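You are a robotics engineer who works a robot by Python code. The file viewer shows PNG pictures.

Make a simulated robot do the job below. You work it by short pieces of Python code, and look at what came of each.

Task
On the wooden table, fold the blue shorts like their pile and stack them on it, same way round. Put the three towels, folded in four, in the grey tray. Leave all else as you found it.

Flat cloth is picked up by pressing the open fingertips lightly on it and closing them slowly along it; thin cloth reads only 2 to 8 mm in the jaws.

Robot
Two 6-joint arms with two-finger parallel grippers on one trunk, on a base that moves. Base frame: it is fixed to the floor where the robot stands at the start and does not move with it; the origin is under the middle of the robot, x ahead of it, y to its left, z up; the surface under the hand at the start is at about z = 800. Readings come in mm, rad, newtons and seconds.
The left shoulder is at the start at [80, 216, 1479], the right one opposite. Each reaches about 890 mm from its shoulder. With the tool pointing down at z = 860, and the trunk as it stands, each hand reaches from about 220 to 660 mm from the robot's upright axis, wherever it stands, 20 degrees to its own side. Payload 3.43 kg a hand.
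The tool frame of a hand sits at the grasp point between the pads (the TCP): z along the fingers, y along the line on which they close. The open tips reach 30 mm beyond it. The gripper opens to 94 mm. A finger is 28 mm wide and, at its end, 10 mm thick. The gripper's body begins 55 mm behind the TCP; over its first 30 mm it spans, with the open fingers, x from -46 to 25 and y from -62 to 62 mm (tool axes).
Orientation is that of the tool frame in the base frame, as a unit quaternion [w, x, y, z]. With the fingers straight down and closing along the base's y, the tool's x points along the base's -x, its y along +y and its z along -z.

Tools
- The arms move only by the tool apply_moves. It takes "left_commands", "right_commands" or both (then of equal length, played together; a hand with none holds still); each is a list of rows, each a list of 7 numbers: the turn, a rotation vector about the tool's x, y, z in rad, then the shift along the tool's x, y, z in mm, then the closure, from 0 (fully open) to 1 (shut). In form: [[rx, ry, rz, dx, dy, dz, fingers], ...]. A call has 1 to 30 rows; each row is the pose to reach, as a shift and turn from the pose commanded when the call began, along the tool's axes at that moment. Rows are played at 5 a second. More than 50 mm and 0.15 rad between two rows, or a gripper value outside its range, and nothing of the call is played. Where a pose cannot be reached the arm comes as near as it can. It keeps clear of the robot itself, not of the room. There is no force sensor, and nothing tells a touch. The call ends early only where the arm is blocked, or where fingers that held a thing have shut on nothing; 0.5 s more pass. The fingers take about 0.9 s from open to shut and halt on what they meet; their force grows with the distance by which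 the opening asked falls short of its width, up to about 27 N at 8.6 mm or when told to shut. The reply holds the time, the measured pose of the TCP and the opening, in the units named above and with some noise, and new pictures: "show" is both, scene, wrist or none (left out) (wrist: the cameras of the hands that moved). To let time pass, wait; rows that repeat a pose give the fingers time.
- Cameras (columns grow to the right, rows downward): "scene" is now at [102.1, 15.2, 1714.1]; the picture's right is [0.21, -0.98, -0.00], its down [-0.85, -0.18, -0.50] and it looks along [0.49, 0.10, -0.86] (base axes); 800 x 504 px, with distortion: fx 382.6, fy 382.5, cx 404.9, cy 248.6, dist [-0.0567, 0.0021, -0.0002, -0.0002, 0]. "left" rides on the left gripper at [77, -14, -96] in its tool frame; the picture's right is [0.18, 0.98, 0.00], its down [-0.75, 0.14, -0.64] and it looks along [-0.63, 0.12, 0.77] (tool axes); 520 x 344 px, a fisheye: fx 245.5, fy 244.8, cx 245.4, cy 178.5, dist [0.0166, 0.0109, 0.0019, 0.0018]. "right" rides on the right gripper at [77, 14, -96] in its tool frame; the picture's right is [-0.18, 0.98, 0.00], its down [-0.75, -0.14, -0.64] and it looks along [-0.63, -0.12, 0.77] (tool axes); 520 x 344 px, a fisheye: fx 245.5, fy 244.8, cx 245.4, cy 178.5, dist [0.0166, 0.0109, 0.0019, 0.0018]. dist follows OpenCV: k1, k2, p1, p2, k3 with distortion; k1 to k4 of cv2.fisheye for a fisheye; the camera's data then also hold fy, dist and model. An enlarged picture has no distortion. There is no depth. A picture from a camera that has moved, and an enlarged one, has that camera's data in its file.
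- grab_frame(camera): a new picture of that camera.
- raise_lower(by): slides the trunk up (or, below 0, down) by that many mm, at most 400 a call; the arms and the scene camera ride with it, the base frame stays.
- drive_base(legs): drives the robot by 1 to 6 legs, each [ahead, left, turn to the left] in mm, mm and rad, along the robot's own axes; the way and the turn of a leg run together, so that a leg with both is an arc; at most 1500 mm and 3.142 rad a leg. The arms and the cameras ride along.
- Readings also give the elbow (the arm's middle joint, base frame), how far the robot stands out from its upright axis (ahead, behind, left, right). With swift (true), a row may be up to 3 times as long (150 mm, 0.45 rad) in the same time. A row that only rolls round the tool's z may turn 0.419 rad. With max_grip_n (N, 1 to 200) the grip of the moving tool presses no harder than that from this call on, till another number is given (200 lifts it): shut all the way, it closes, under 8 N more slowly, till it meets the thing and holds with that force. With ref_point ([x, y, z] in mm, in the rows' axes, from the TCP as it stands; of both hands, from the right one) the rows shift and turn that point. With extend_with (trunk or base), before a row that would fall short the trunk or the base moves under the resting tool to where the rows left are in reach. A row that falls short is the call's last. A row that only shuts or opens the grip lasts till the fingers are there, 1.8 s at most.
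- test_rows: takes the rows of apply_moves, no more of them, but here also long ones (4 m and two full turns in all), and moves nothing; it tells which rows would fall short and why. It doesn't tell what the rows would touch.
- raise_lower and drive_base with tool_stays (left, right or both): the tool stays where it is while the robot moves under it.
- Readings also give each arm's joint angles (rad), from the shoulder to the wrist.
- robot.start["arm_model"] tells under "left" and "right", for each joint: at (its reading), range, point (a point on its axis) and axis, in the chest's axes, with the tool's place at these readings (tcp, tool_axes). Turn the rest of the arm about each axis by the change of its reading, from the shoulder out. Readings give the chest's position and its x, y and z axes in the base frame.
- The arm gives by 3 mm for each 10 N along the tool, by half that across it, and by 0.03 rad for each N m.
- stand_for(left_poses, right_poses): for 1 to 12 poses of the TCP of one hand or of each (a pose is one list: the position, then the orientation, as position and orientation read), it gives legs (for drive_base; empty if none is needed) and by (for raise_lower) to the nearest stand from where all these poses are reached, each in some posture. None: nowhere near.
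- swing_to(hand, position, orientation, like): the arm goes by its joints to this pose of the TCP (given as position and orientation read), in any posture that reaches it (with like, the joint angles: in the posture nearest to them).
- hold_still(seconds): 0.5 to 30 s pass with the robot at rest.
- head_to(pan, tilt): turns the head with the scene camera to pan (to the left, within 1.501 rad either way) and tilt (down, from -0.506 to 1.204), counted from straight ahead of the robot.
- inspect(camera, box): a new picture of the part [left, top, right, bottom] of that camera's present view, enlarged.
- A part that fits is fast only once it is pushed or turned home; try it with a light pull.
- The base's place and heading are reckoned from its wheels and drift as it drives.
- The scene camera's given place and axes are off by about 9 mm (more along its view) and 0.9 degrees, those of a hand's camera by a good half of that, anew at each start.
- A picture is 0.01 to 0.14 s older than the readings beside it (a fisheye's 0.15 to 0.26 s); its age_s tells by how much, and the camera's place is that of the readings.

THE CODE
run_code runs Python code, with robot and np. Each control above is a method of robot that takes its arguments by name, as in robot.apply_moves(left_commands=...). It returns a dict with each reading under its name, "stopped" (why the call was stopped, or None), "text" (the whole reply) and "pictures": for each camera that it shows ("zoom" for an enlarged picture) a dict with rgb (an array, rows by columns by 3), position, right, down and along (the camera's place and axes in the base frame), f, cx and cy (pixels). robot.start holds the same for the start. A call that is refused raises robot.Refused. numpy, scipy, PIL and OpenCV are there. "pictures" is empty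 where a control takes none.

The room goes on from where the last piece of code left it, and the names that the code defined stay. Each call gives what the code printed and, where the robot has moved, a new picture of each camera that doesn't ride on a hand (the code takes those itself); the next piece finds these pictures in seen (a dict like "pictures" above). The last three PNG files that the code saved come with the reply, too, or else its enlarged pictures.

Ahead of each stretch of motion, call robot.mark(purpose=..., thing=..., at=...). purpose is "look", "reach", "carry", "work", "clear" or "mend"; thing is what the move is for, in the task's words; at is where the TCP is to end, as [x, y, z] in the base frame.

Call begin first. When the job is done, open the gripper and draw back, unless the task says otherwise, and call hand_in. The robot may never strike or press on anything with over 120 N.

Request:
begin()

```text
The code runs in /workdir/runs/start0.
clock: 0.0
left_position: [517.2, 96.2, 1038.7]
left_orientation: [-0.001, -0.001, 1.0, 0.0]
left_opening: 94.1
left_joint angles: [-0.267, 0.318, 0.0, 1.677, 0.0, -1.997, 0.267]
left_elbow: [223.0, 176.0, 1147.0]
right_position: [530.5, -368.4, 1046.0]
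right_orientation: [0.0, 0.001, 1.0, 0.001]
right_opening: 94.1
right_joint angles: [0.328, 0.384, 0.0, 1.602, 0.002, -1.986, -0.326]
right_elbow: [241.0, -270.0, 1157.0]
trunk travel left (down, up): [-811.0, 29.0]
robot x, y, heading: [1.1, -1.6, 0.002]
stands out: [580.0, 330.0, 300.0, 430.0]
chest position: [0.4, -0.1, 1479.2]
chest axes: [[1.0, 0.0, -0.0002], [0.0, 1.0, 0.0001], [0.0002, -0.0001, 1.0]]
head pan, tilt: [0.211, 1.044]
at 0 s; pictures: scene
```

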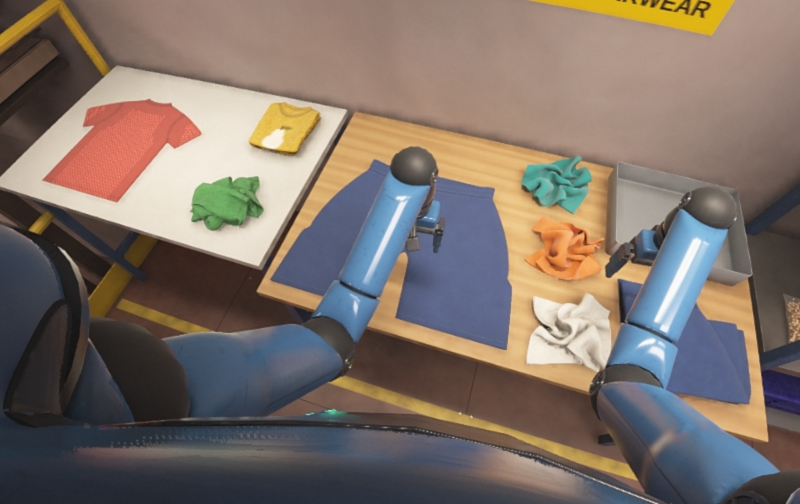

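```python
import numpy as np, cv2, json
from PIL import Image
print(robot.start.keys())
print({k:v for k,v in robot.start.items() if k not in ('pictures','text')})
r=robot.grab_frame(camera='scene')
p=r['pictures']['scene']
print({k:v for k,v in p.items() if k!='rgb'})
Image.fromarray(p['rgb']).resize((1600,1008),Image.LANCZOS).save('s0.png')
r=robot.grab_frame(camera='left'); pl=r['pictures']['left']; print({k:v for k,v in pl.items() if k!='rgb'})
Image.fromarray(pl['rgb']).resize((1040,688),Image.LANCZOS).save('l0.png')
r=robot.grab_frame(camera='right'); pr=r['pictures']['right']
Image.fromarray(pr['rgb']).resize((1040,688),Image.LANCZOS).save('r0.png')
```

```text
dict_keys(['stopped', 'text', 'clock', 'left_position', 'left_orientation', 'left_opening', 'left_joint angles', 'left_elbow', 'right_position', 'right_orientation', 'right_opening', 'right_joint angles', 'right_elbow', 'trunk travel left (down, up)', 'robot x, y, heading', 'stands out', 'chest position', 'chest axes', 'head pan, tilt', 'pictures', 'arm_model'])
{'stopped': None, 'clock': 0.0, 'left_position': [517.2, 96.2, 1038.7], 'left_orientation': [-0.001, -0.001, 1.0, 0.0], 'left_opening': 94.1, 'left_joint angles': [-0.267, 0.318, 0.0, 1.677, 0.0, -1.997, 0.267], 'left_elbow': [223.0, 176.0, 1147.0], 'right_position': [530.5, -368.4, 1046.0], 'right_orientation': [0.0, 0.001, 1.0, 0.001], 'right_opening': 94.1, 'right_joint angles': [0.328, 0.384, 0.0, 1.602, 0.002, -1.986, -0.326], 'right_elbow': [241.0, -270.0, 1157.0], 'trunk travel left (down, up)': [-811.0, 29.0], 'robot x, y, heading': [1.1, -1.6, 0.002], 'stands out': [580.0, 330.0, 300.0, 430.0], 'chest position': [0.4, -0.1, 1479.2], 'chest axes': [[1.0, 0.0, -0.0002], [0.0, 1.0, 0.0001], [0.0002, -0.0001, 1.0]], 'head pan, tilt': [0.211, 1.044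], 'arm_model': {'left': {'at': [-0.26669, 0.31852, 0.0, 1.67761, 0.0, -1.99735, 0.26756], 'range': [[-1.8675, 1.8675], [-1.15192, 2.16421], [0.0, 0.0], [0.03491, 2.56563], [-2.86234, 2.86234], [-2.00713, 2.00713], [-3.00197, 3.00197]], 'point': [[79.6, 215.7, 102.1], [79.6, 215.7, 0.2], [112.5, 206.7, -103.0], [223.1, 176.5, -332.4], [327.1, 148.1, -324.1], [516.9, 96.3, -235.0], [516.8, 96.3, -305.0]], 'axis': [[-0.0002, 0.0001, 1.0], [-0.2635, -0.9647, 0.0], [0.0, 0.0, 0.0], [-0.2635, -0.9647, 0.0], [-0.8787, 0.24, -0.4127], [-0.2635, -0.9647, 0.0], [0.001, -0.0002, 1.0]], 'slides': [False, False, False, False, False, False, False], 'tcp': [516.7, 96.3, -440.0], 'tool_axes': [[-1.0, -0.0009, 0.001], [-0.0009, 1.0, 0.0002], [-0.001, 0.0002, -1.0]]}, 'right': {'at': [0.32777, 0.38415, 0.0, 1.60134, 0.00157, -1.98653, -0.32603], 'range': [[-1.8675, 1.8675], [-1.15192, 2.16421], [0.0, 0.0], [0.03491, 2.56563], [-2.86234, 2.86234], [-2.00713, 2.00713], [-3.00197, 3.00197]], 'point': [[79.6, -215.5, 102.1], [79.6, -215.5, 0.2], [118.2, -228.7, -100.6], [240.8, -270.3, -321.9], [343.0, -305.1, -314.8], [530.1, -368.7, -227.7], [530.0, -368.6, -297.7]], 'axis': [[0.0002, -0.0001, -1.0], [-0.3219, -0.9468, 0.0], [0.0, 0.0, 0.0], [-0.3219, -0.9468, 0.0], [0.8664, -0.2946, 0.4031], [-0.3213, -0.947, -0.0015], [-0.0003, 0.0017, -1.0]], 'slides': [False, False, False, False, False, False, False], 'tcp': [530.0, -368.3, -432.7], 'tool_axes': [[-1.0, 0.001, 0.0003], [0.001, 1.0, 0.0017], [-0.0003, 0.0017, -1.0]]}}}
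{'position': array([ 102.1,   15.2, 1714.1]), 'right': array([ 2.088e-01, -9.780e-01, -1.000e-04]), 'down': array([-0.8455, -0.1805, -0.5025]), 'along': array([ 0.4914,  0.105 , -0.8646]), 'f': 382.6, 'cx': 404.9, 'cy': 248.6, 'fy': 382.5, 'dist': array([-0.0567,  0.0021, -0.0002, -0.0002,  0.    ]), 'model': 'radial', 'age_s': 0.031}
{'position': array([ 440.6,   81.2, 1134.4]), 'right': array([-0.1863,  0.9825,  0.0017]), 'down': array([0.7538, 0.1418, 0.6416]), 'along': array([ 0.6301,  0.1209, -0.7671]), 'f': 245.5, 'cx': 245.4, 'cy': 178.5, 'fy': 244.8, 'dist': array([0.0166, 0.0109, 0.0019, 0.0018]), 'model': 'fisheye', 'age_s': 0.212}
at 0 s; pictures: s0.png, l0.png, r0.png
```

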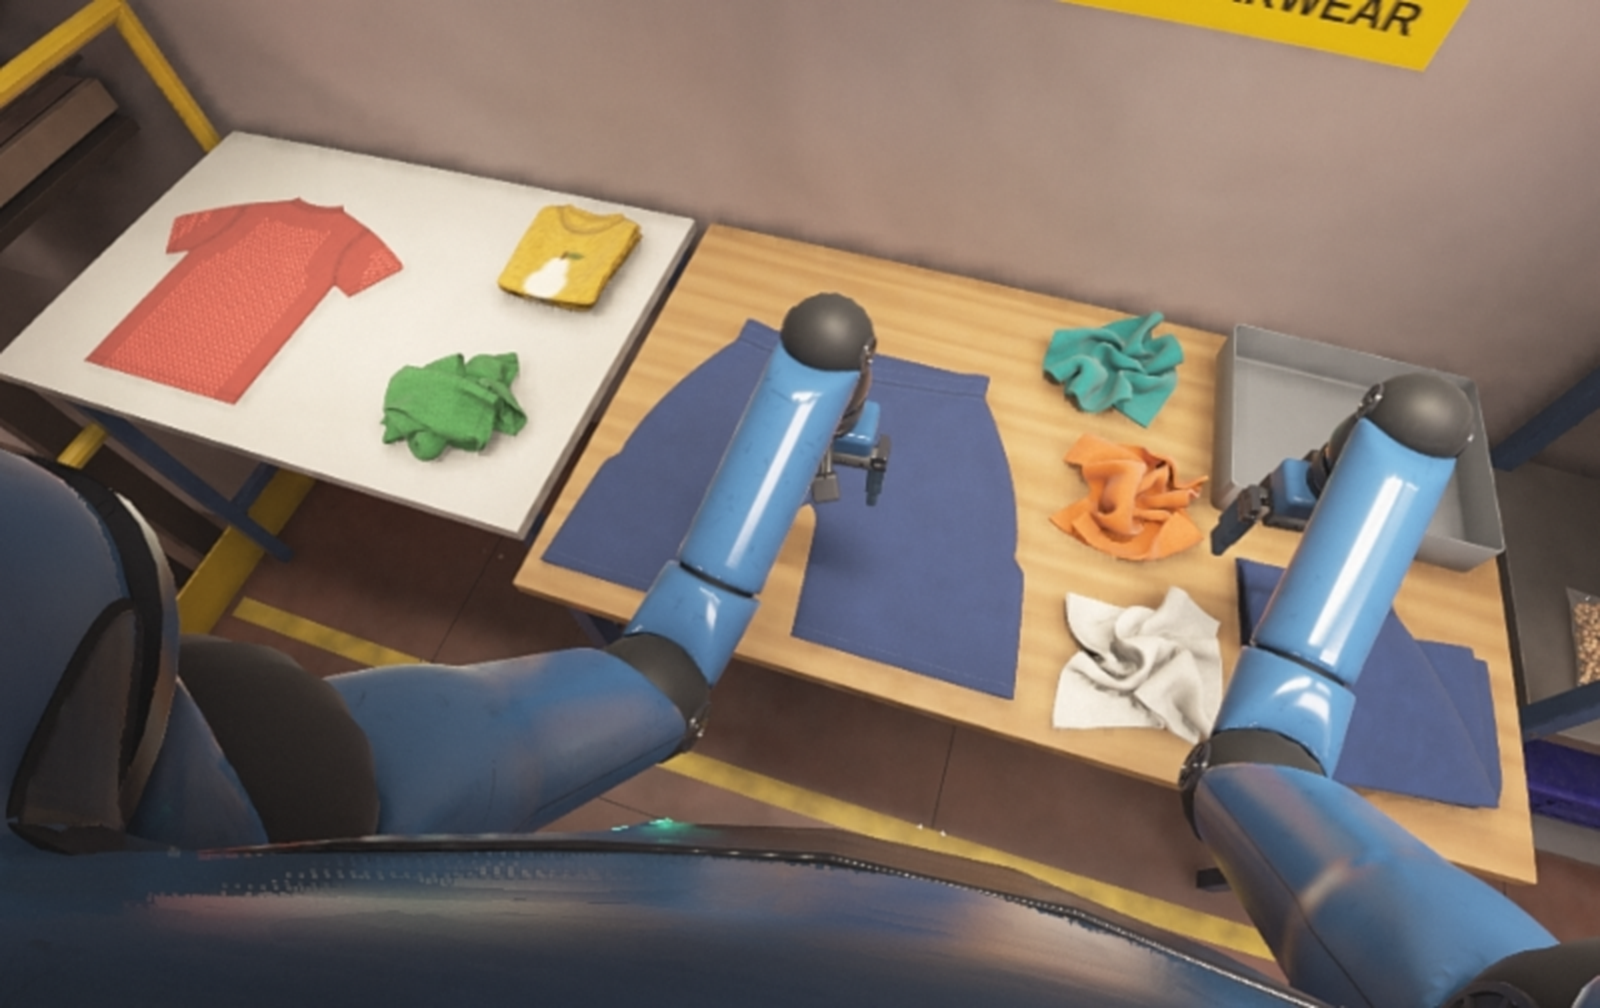

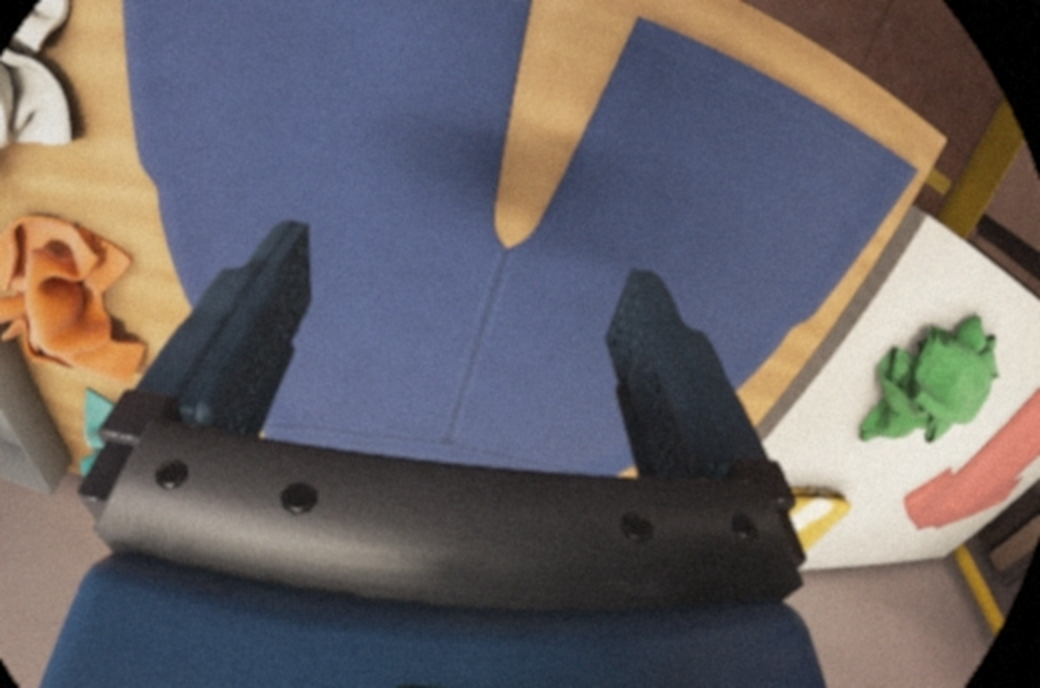

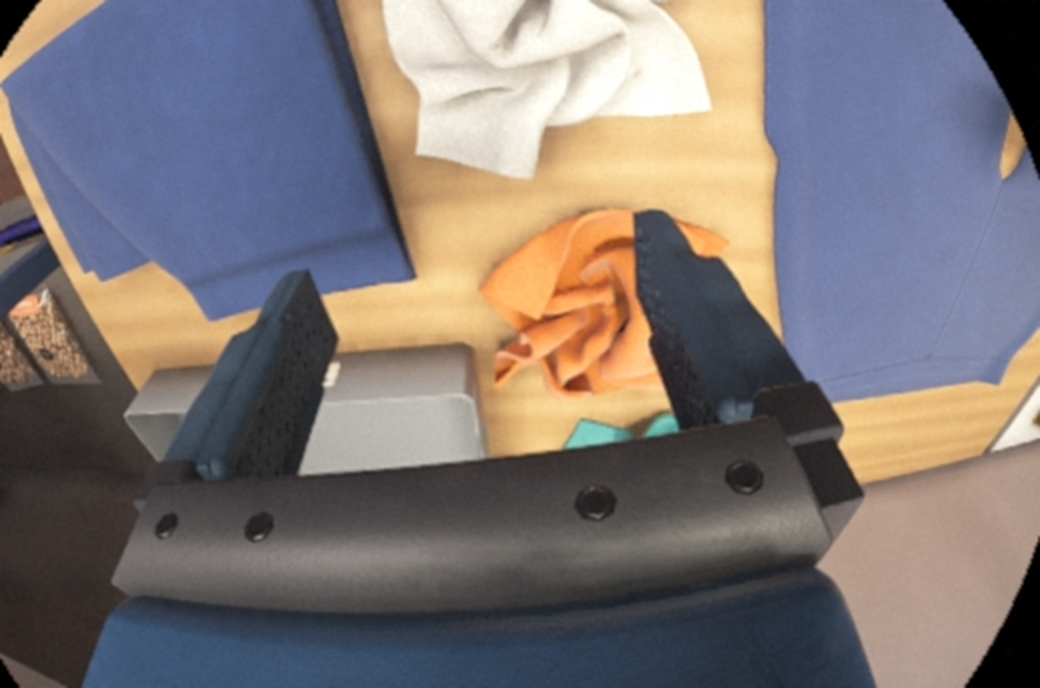

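```python
from scipy.spatial.transform import Rotation as Rot
def proj(p,P):
    P=np.asarray(P,float); d=P-p['position']
    x=d@p['right']; y=d@p['down']; z=d@p['along']
    fy=p.get('fy',p['f'])
    m=p.get('model',None); D=p.get('dist',None)
    if m=='fisheye':
        r=np.sqrt(x*x+y*y)+1e-9; th=np.arctan2(r,z)
        td=th*(1+D[0]*th**2+D[1]*th**4+D[2]*th**6+D[3]*th**8)
        u=p['f']*td*x/r+p['cx']; v=fy*td*y/r+p['cy']
        bad=th>1.35
    else:
        zz=np.where(z>1e-3,z,1e-3)
        a=x/zz;b=y/zz
        bad=z<1e-3
        if D is not None:
            r2=a*a+b*b
            bad=bad|(r2>3.5)
            k=1+D[0]*r2+D[1]*r2**2+D[4]*r2**3
            a,b=a*k+2*D[2]*a*b+D[3]*(r2+2*a*a), b*k+D[2]*(r2+2*b*b)+2*D[3]*a*b
        u=p['f']*a+p['cx']; v=fy*b+p['cy']
    u=np.where(bad,-1e4,u); v=np.where(bad,-1e4,v)
    return np.stack([u,v],-1)
def ray(p,u,v):
    fy=p.get('fy',p['f']); m=p.get('model',None); D=p.get('dist',None)
    a=(u-p['cx'])/p['f']; b=(v-p['cy'])/fy
    if m=='fisheye':
        td=np.hypot(a,b)+1e-12; th=td
        for i in range(20):
            th=td/(1+D[0]*th**2+D[1]*th**4+D[2]*th**6+D[3]*th**8)
        d=np.array([np.sin(th)*a/td,np.sin(th)*b/td,np.cos(th)])
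    else:
        if D is not None:
            K=np.array([[p['f'],0,p['cx']],[0,fy,p['cy']],[0,0,1.]])
            a,b=cv2.undistortPointsIter(np.array([[[u,v]]],float),K,np.array(D,float),None,None,(3,50,1e-9))[0,0]
        d=np.array([a,b,1.]); d/=np.linalg.norm(d)
    return d[0]*p['right']+d[1]*p['down']+d[2]*p['along']
def hit(p,u,v,z=800):
    d=ray(p,u,v); t=(z-p['position'][2])/d[2]; return p['position']+t*d
def tri(obs):
    A=np.zeros((3,3));b=np.zeros(3)
    for p,u,v in obs:
        d=ray(p,u,v); M=np.eye(3)-np.outer(d,d); A+=M; b+=M@p['position']
    X=np.linalg.solve(A,b)
    e=[np.linalg.norm(np.cross(X-p['position'],ray(p,u,v))) for p,u,v in obs]
    return X,e
def ortho(p,xr=(200,1000),yr=(-900,600),z=800,s=1.0,grid=100,name=None,marks=None):
    xs=np.arange(xr[1],xr[0],-1/s); ys=np.arange(yr[1],yr[0],-1/s)
    X,Y=np.meshgrid(xs,ys,indexing='ij')
    P=np.stack([X,Y,np.full_like(X,z)],-1)
    uv=proj(p,P).astype(np.float32)
    im=cv2.remap(np.ascontiguousarray(p['rgb']),uv[...,0],uv[...,1],cv2.INTER_CUBIC)
    if grid:
        ov=im.copy()
        for x in range(int(np.ceil(xr[0]/grid)*grid),int(xr[1])+1,grid):
            r_=int(round((xr[1]-x)*s)); cv2.line(ov,(0,r_),(im.shape[1],r_),(255,255,255),1)
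        for y in range(int(np.ceil(yr[0]/grid)*grid),int(yr[1])+1,grid):
            c=int(round((yr[1]-y)*s)); cv2.line(ov,(c,0),(c,im.shape[0]),(255,255,255),1)
        im=cv2.addWeighted(im,0.7,ov,0.3,0)
        for x in range(int(np.ceil(xr[0]/grid)*grid),int(xr[1])+1,grid):
            r_=int(round((xr[1]-x)*s)); cv2.putText(im,str(x),(2,r_-2),0,0.45,(255,255,0),1,cv2.LINE_AA)
        for y in range(int(np.ceil(yr[0]/grid)*grid),int(yr[1])+1,grid):
            c=int(round((yr[1]-y)*s)); cv2.putText(im,str(y),(c+2,14),0,0.45,(255,255,0),1,cv2.LINE_AA)
    if marks is not None:
        for m in marks:
            cv2.drawMarker(im,(int(round((yr[1]-m[1])*s)),int(round((xr[1]-m[0])*s))),(255,0,0),cv2.MARKER_CROSS,12,1)
    if name: Image.fromarray(im).save(name)
    return im
p0=p
ortho(p,name='o_s.png'); ortho(pl,name='o_l.png'); ortho(pr,name='o_r.png')
```

```text
at 0 s; pictures: o_s.png, o_l.png, o_r.png
```

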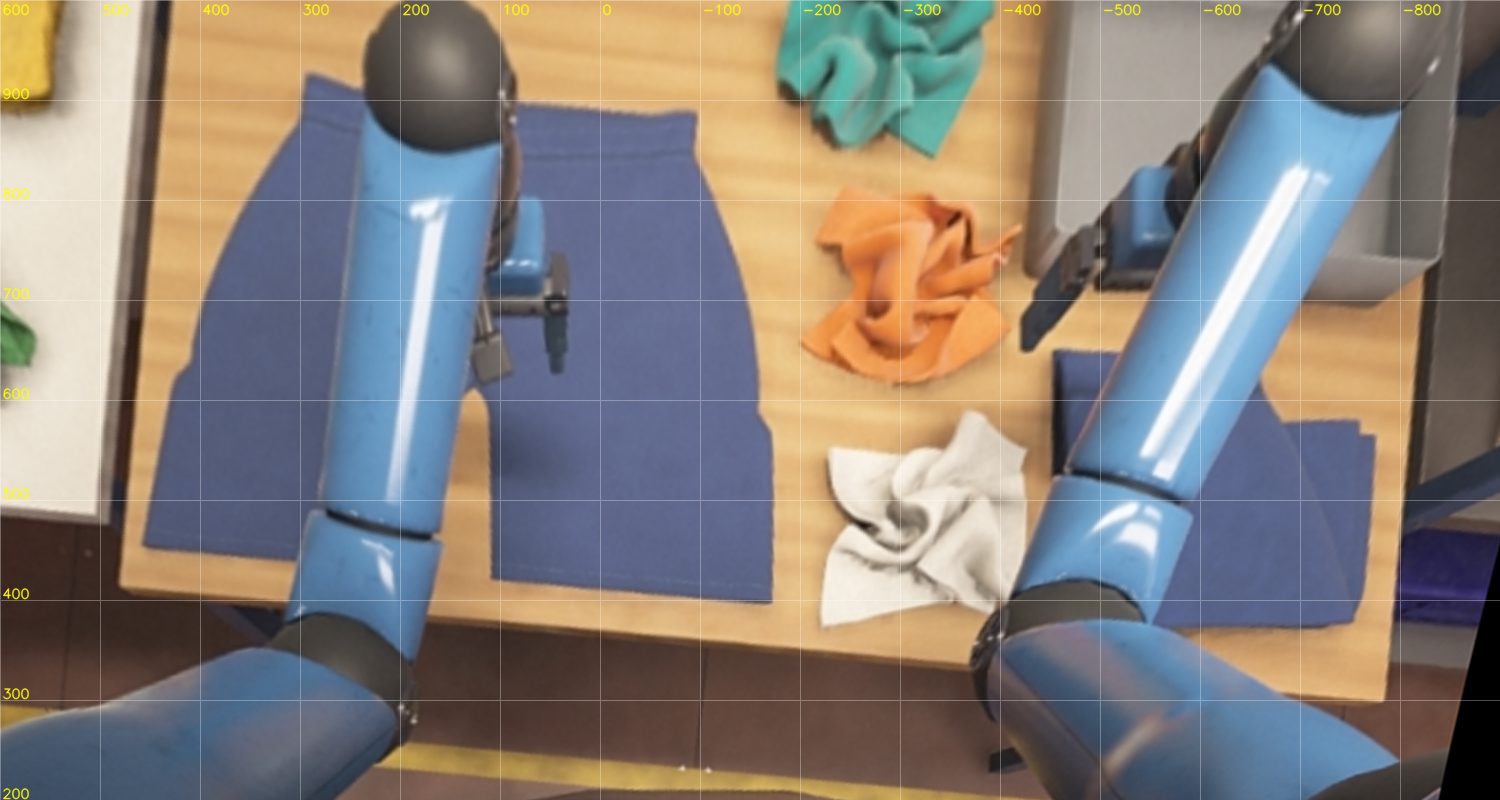

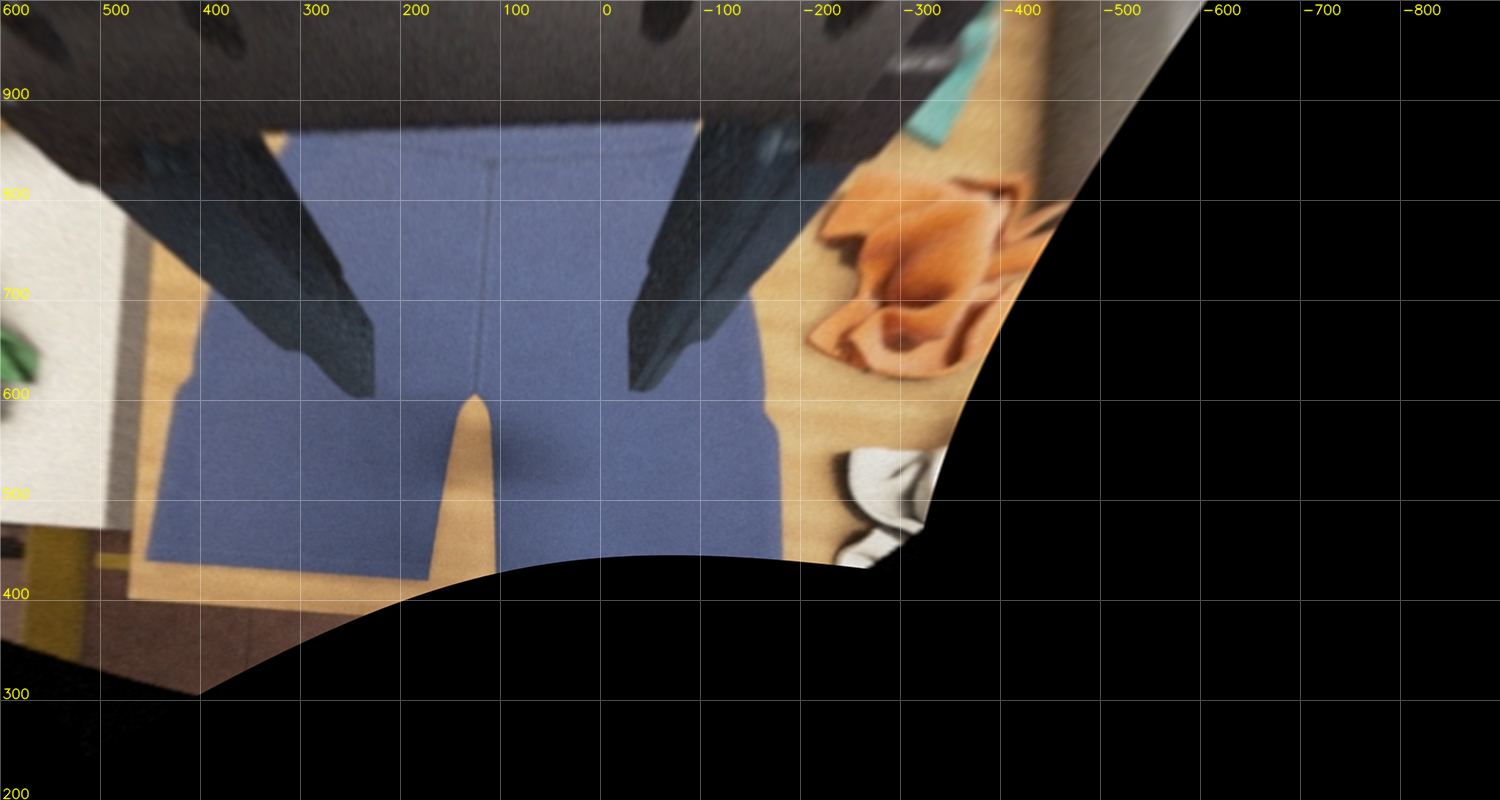

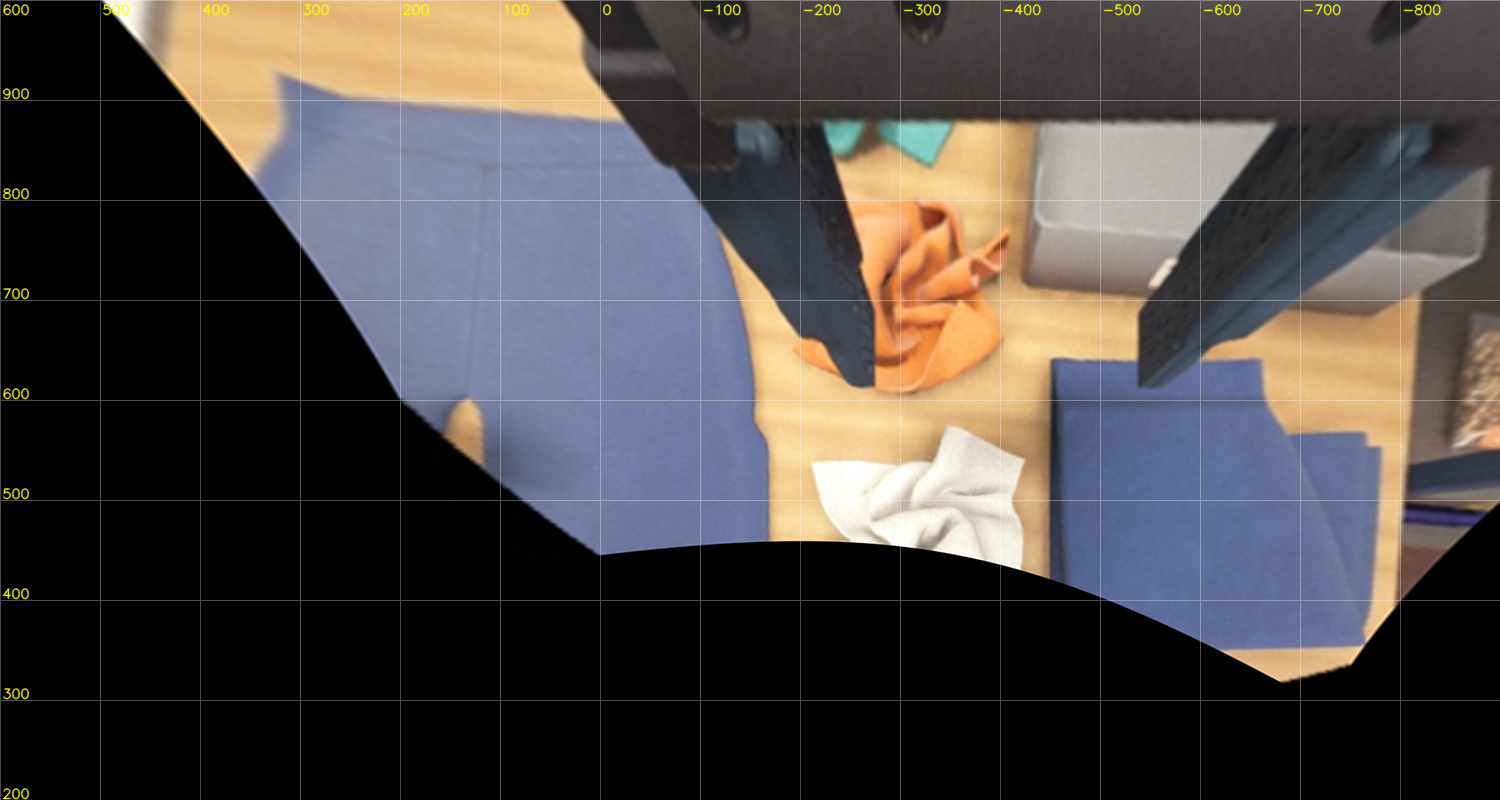

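```python
z1=robot.inspect(camera='right',box=[0,0,230,180])['pictures']['zoom']
z2=robot.inspect(camera='scene',box=[600,260,790,430])['pictures']['zoom']
z3=robot.inspect(camera='scene',box=[490,140,650,390])['pictures']['zoom']
print(z1['rgb'].shape,{k:v for k,v in z1.items() if k!='rgb'})
```

```text
(520, 520, 3) {'position': array([ 454.8, -355. , 1141.1]), 'right': array([0.1836, 0.983 , 0.0026]), 'down': array([ 0.7538, -0.1426,  0.6414]), 'along': array([ 0.631 , -0.1159, -0.7671]), 'f': 241.4, 'cx': 517.6, 'cy': 517.6, 'age_s': 0.247}
at 0 s; pictures: 005_zoom.png, 006_zoom.png, 007_zoom.png
```

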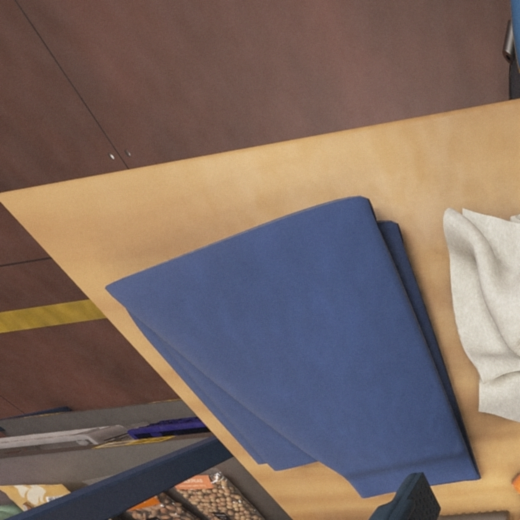

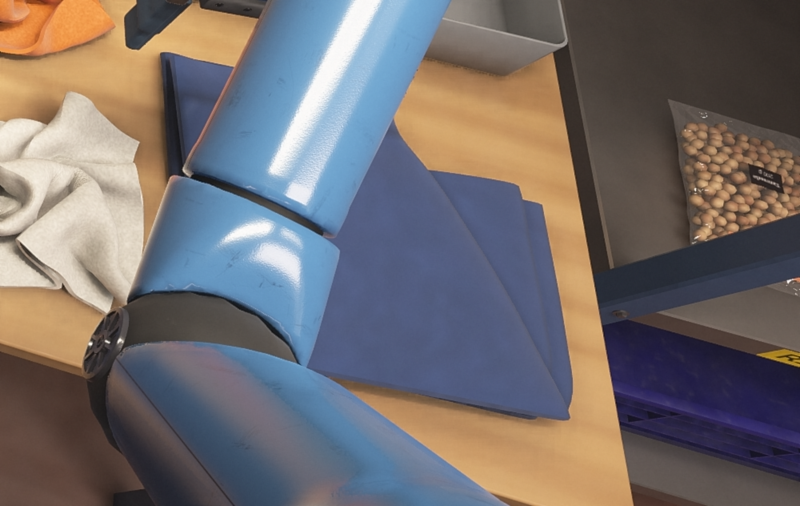

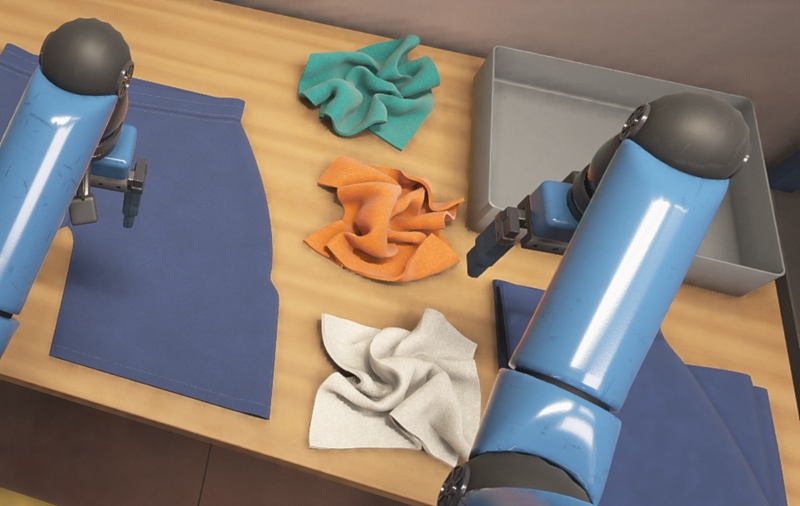

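```python
ortho(z1,xr=(250,750),yr=(-850,-350),z=820,s=2,grid=50,name='a.png')
za=robot.inspect(camera='right',box=[0,30,110,170])['pictures']['zoom']
zb=robot.inspect(camera='right',box=[130,0,230,150])['pictures']['zoom']
Image.fromarray(za['rgb']).resize((1040,1040),Image.LANCZOS).save('b.png')
Image.fromarray(zb['rgb']).resize((1040,1040),Image.LANCZOS).save('c.png')
print(za['rgb'].shape,zb['rgb'].shape)
```

```text
(520, 520, 3) (520, 520, 3)
at 0 s; pictures: a.png, b.png, c.png
```

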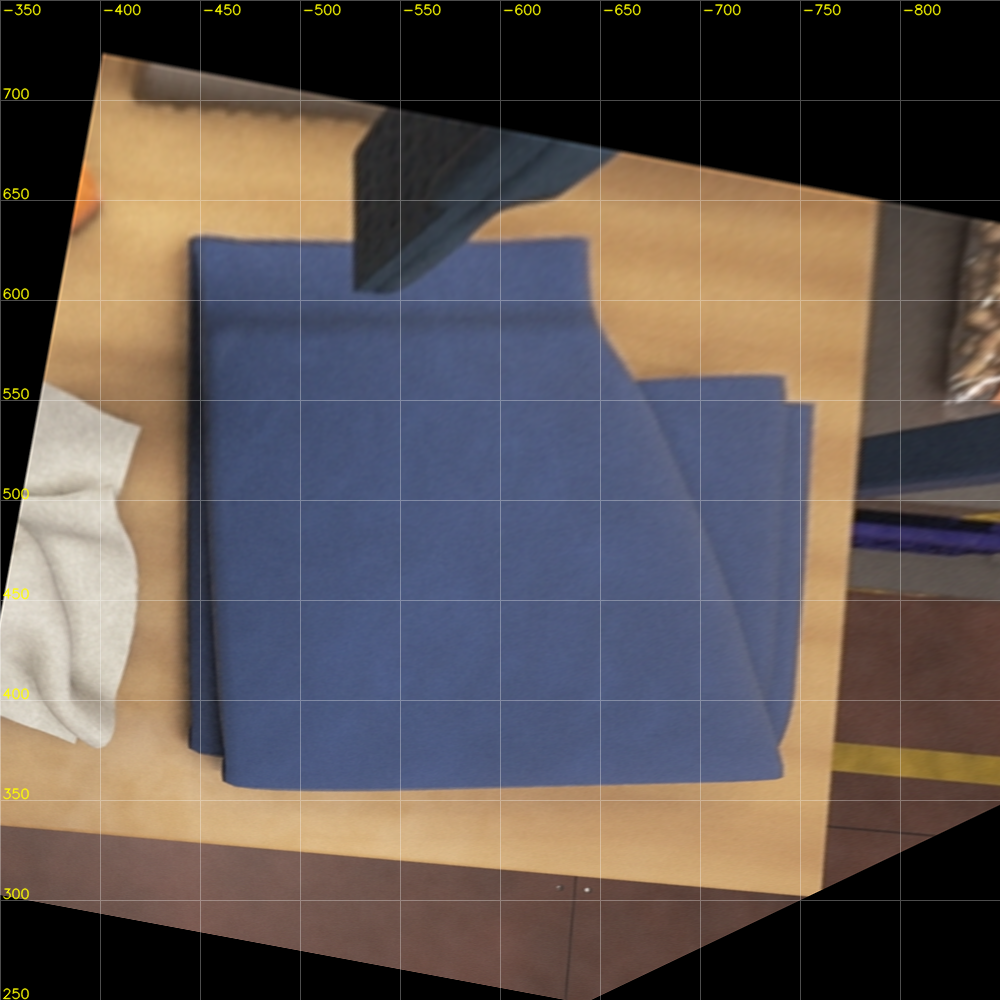

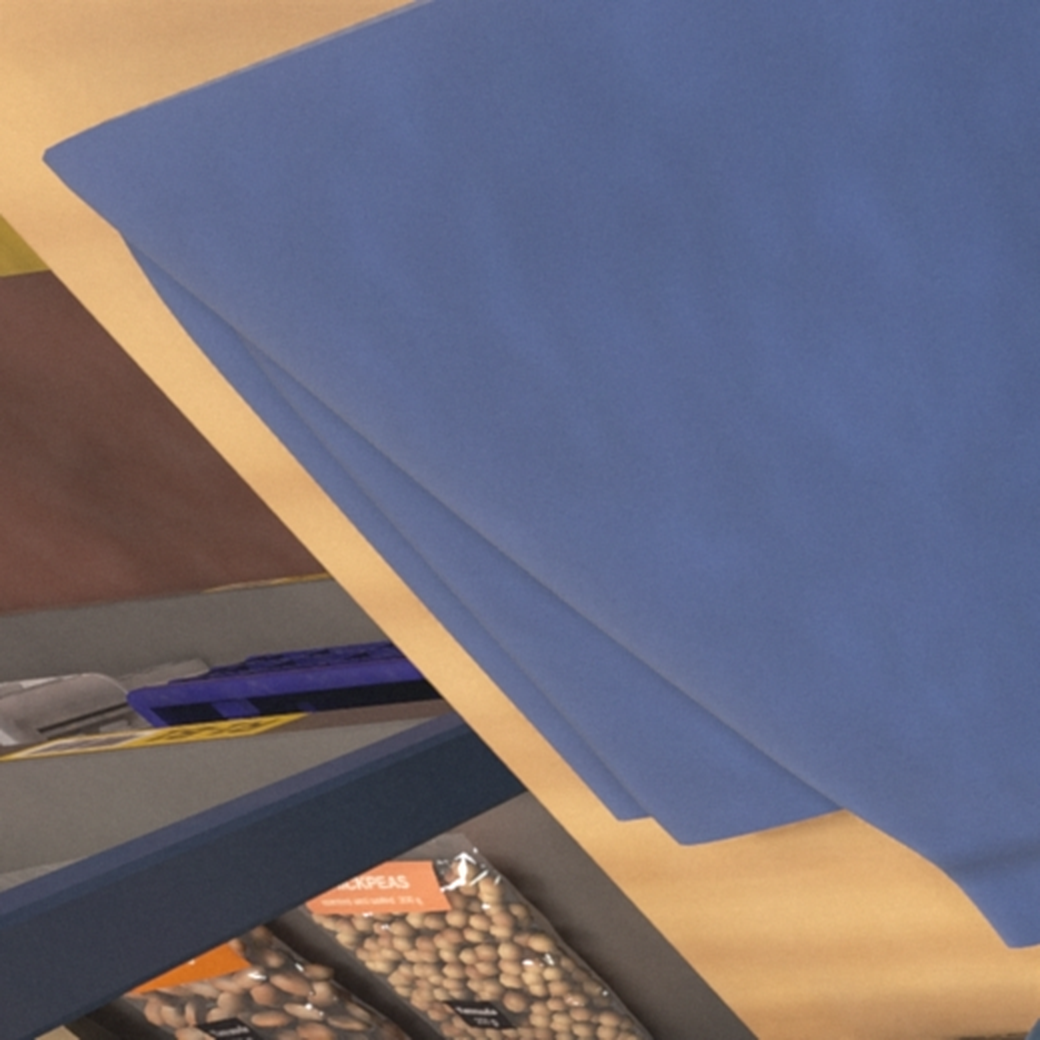

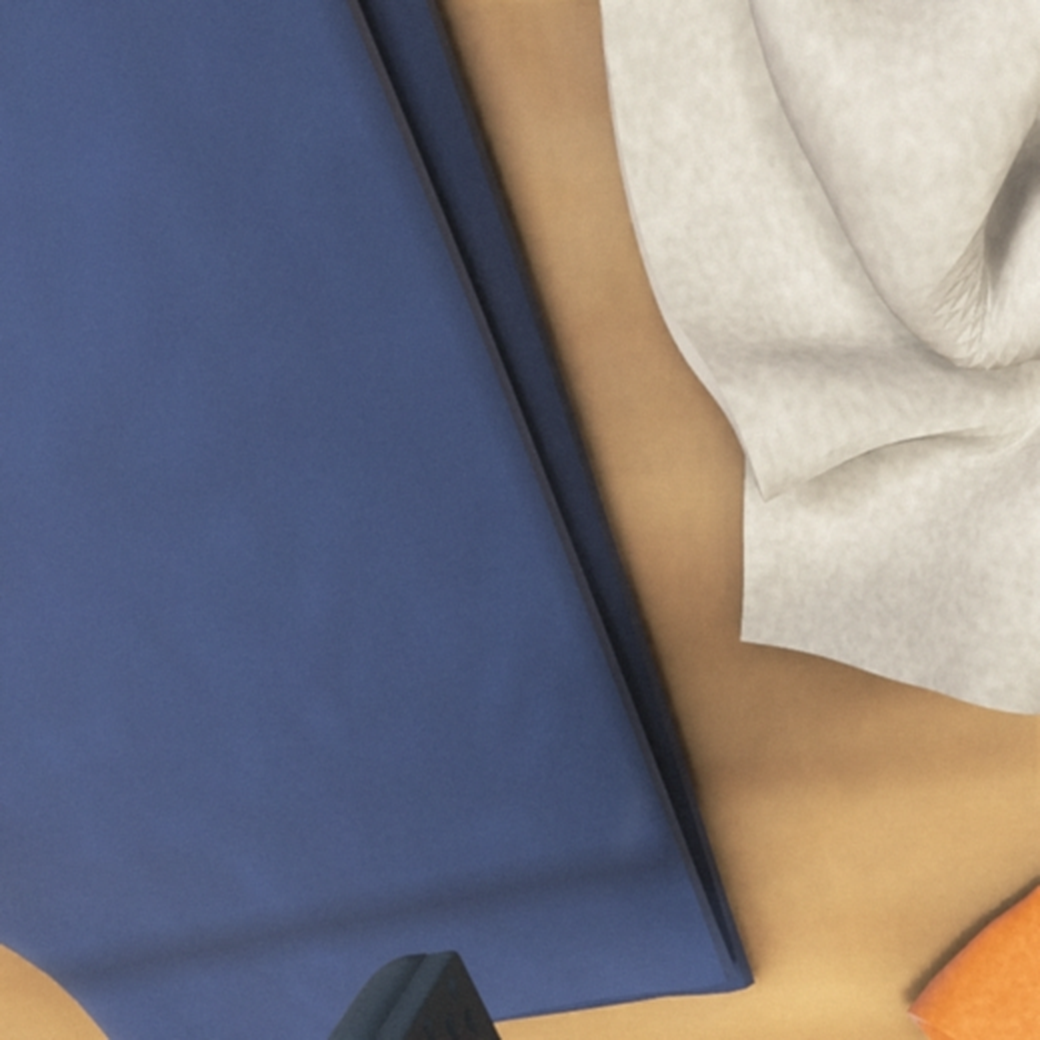

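```python
zz=[]
for cam,box in (('left',[60,0,460,20]),('right',[60,0,460,20])):
    try:
        z=robot.inspect(camera=cam,box=box)['pictures']['zoom']; zz.append(z); print({k:v for k,v in z.items() if k!='rgb'})
    except Exception as e: print(e)
print([m for m in dir(robot) if not m.startswith('_')])
```

```text
{'position': array([ 440.6,   81.2, 1134.4]), 'right': array([-0.1863,  0.9825,  0.0017]), 'down': array([0.7538, 0.1418, 0.6416]), 'along': array([ 0.6301,  0.1209, -0.7671]), 'f': 196.9, 'cx': 228.4, 'cy': 422.1, 'age_s': 0.212}
{'position': array([ 454.8, -355. , 1141.1]), 'right': array([0.1836, 0.983 , 0.0026]), 'down': array([ 0.7538, -0.1426,  0.6414]), 'along': array([ 0.631 , -0.1159, -0.7671]), 'f': 196.9, 'cx': 228.4, 'cy': 422.1, 'age_s': 0.247}
['Refused', 'start']
at 0 s; pictures: 010_zoom.png, 011_zoom.png
```

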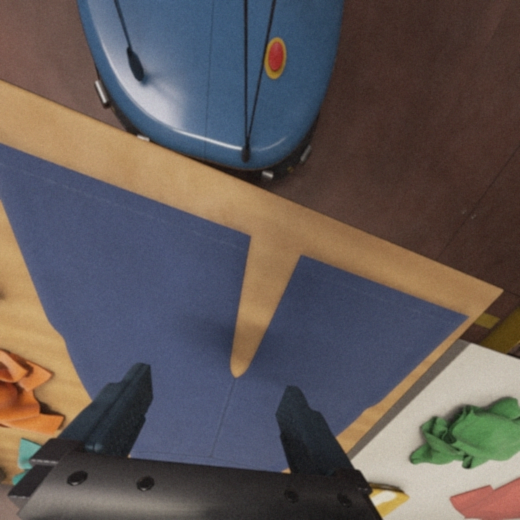

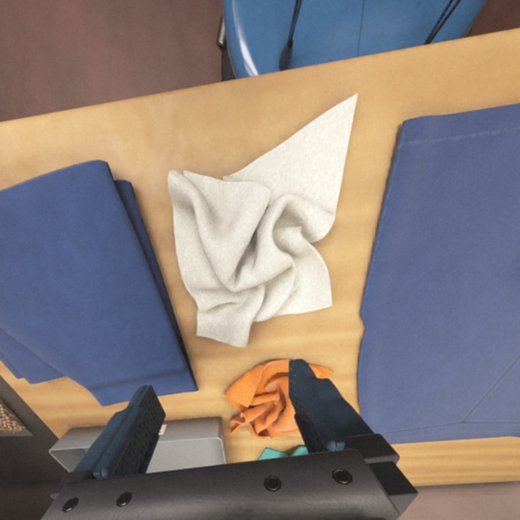

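```python
for zt in (200,300,400):
    print(zt,[np.round(hit(zz[0],u,v,zt)) for u,v in ((200,160),(260,168),(110,100),(325,100),(80,0),(343,0))])
za=robot.inspect(camera='scene',box=[230,250,400,400])['pictures']['zoom']
zb=robot.inspect(camera='scene',box=[540,360,800,504])['pictures']['zoom']
try:
    zc=robot.inspect(camera='left',box=[0,0,520,4])['pictures']['zoom']
    print({k:v for k,v in zc.items() if k!='rgb'})
except Exception as e: print(e)
```

```text
200 [array([241., -40., 200.]), array([222., 137., 200.]), array([ 188., -280.,  200.]), array([ 83., 272., 200.]), array([  72., -321.,  200.]), array([-37., 251., 200.])]
300 [array([262., -27., 300.]), array([246., 131., 300.]), array([ 215., -241.,  300.]), array([122., 252., 300.]), array([ 112., -278.,  300.]), array([ 14., 233., 300.])]
400 [array([284., -14., 400.]), array([269., 125., 400.]), array([ 242., -202.,  400.]), array([160., 231., 400.]), array([ 151., -235.,  400.]), array([ 65., 215., 400.])]
{'position': array([ 440.6,   81.2, 1134.4]), 'right': array([-0.1863,  0.9825,  0.0017]), 'down': array([0.7538, 0.1418, 0.6416]), 'along': array([ 0.6301,  0.1209, -0.7671]), 'f': 121.2, 'cx': 259.8, 'cy': 259.8, 'age_s': 0.212}
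at 0 s; pictures: 012_zoom.png, 013_zoom.png, 014_zoom.png
```

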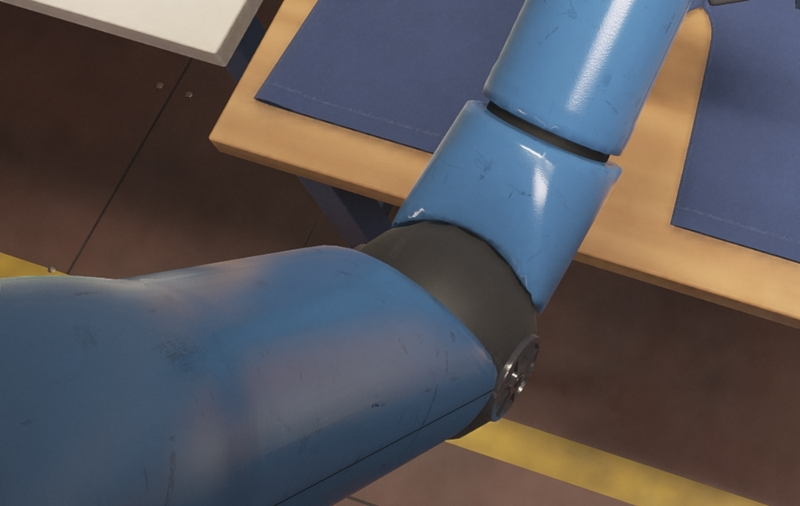

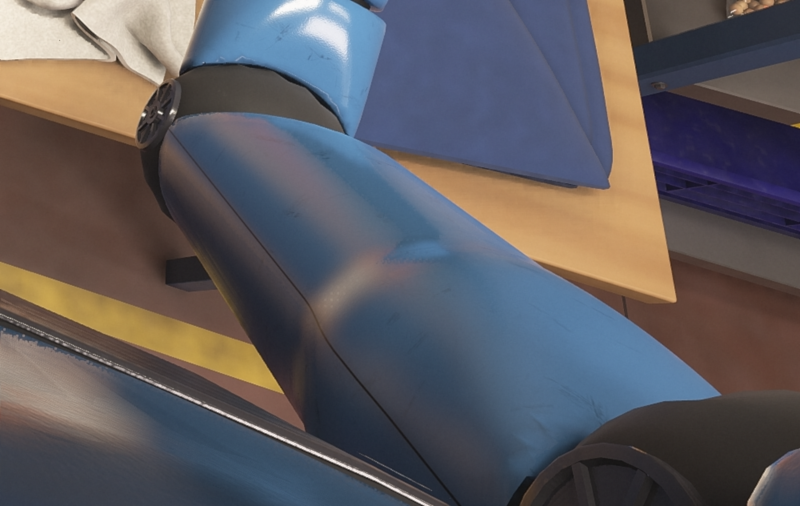

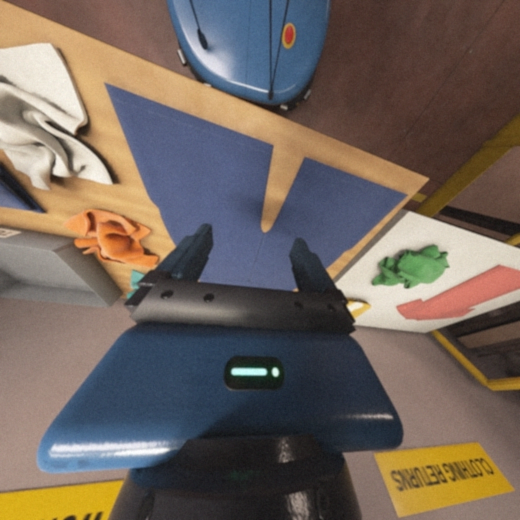

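```python
AM=robot.start['arm_model']
def fk(side,q,full=False):
    m=AM[side]; R=np.eye(3); t=np.zeros(3); pts=[]
    for i in range(7):
        a=np.array(m['axis'][i]); pt=np.array(m['point'][i])
        pts.append(R@pt+t)
        if np.linalg.norm(a)<.5: continue
        Ri=Rot.from_rotvec(a/np.linalg.norm(a)*(q[i]-m['at'][i])).as_matrix()
        t=R@(pt-Ri@pt)+t; R=R@Ri
    P=R@np.array(m['tcp'])+t; T=R@np.array(m['tool_axes']).T
    return (P,T,pts) if full else (P,T)
from scipy.optimize import least_squares
IDX=[0,1,3,4,5,6]
def ik(side,P,T,q0=None):
    m=AM[side]; q=np.array(m['at'] if q0 is None else q0,float)
    lo=np.array([m['range'][i][0] for i in IDX]); hi=np.array([m['range'][i][1] for i in IDX])
    def f(x):
        qq=q.copy(); qq[IDX]=x; p_,T_=fk(side,qq)
        return np.r_[p_-P,200*Rot.from_matrix(T_@T.T).as_rotvec()]
    s=least_squares(f,np.clip(q[IDX],lo+1e-4,hi-1e-4),bounds=(lo,hi),max_nfev=60)
    q[IDX]=s.x
    return q,np.linalg.norm(s.fun)
RD=np.diag([-1.,1,-1])
def Rz(d): return Rot.from_euler('z',d,degrees=True).as_matrix()
def ori(yaw=0,tilt=0,tdir=None):
    # yaw: turn about vertical (deg, + to the left); tilt: fingertips lean toward azimuth tdir
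    if tdir is None: tdir=yaw
    ax=Rz(tdir)@np.array([0,-1.,0])
    return Rot.from_rotvec(ax*np.radians(tilt)).as_matrix()@Rz(yaw)@RD
print(ori(0,30)[:,2])
for dz in (-650,-600,-550,-500,-450,-400,-350,-300,-250,-200):
    out=[]
    for tilt in (0,20,40):
        ok=[r_ for r_ in range(0,900,20) if ik('left',np.array([80+r_,216,dz]),ori(0,tilt))[1]<2]
        out.append((min(ok),max(ok)) if ok else None)
    print(dz,out)
print('foot R',hit(zb,166,288,0),hit(zb,166,260,40),hit(zb,215,290,0))
print('leg L',[np.round(hit(za,300,178,z_)) for z_ in (700,600,500)],[np.round(hit(za,345,243,z_)) for z_ in (500,300,0)])
```

```text
[ 0.5        0.        -0.8660254]
-650 [(0, 520), (0, 580), (0, 600)]
-600 [(0, 560), (0, 620), (0, 640)]
-550 [(0, 580), (20, 640), (60, 680)]
-500 [(0, 600), (60, 680), (100, 720)]
-450 [(120, 640), (140, 700), (120, 740)]
-400 [(520, 640), (240, 720), (240, 760)]
-350 [(580, 660), (380, 720), (320, 780)]
-300 [(620, 660), (520, 740), (360, 800)]
-250 [(640, 680), (580, 740), (380, 800)]
-200 [(660, 680), (620, 740), (480, 800)]
foot R [ 331.07137868 -743.44089889    0.        ] [ 363.49668931 -727.47140195   40.        ] [ 343.62427984 -814.88168148    0.        ]
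leg L [array([429., 438., 700.]), array([461., 480., 600.]), array([494., 521., 500.])] [array([438., 452., 500.]), array([493., 524., 300.]), array([576., 632.,   0.])]
at 0 s; pictures: none, as the robot has not moved
```

```python
print(proj(pr,np.array([360,-460,820.])),proj(pr,np.array([920,300,800.])))
def zoom(cam,box,name=None,k=2):
    z=robot.inspect(camera=cam,box=[int(round(b)) for b in box])['pictures']['zoom']
    if name:
        im=Image.fromarray(z['rgb']); im.resize((int(im.width*k),int(im.height*k)),Image.LANCZOS).save(name)
    return z
zA=zoom('right',[110,0,250,4],'a.png')
zB=zoom('scene',[340,140,440,200],'b.png',1.5)
zC=zoom('scene',[600,265,680,345],'c.png',1.5)
```

```text
[142.69020064 -42.80295794] [495.28248129 191.66448383]
at 0 s; pictures: a.png, b.png, c.png
```

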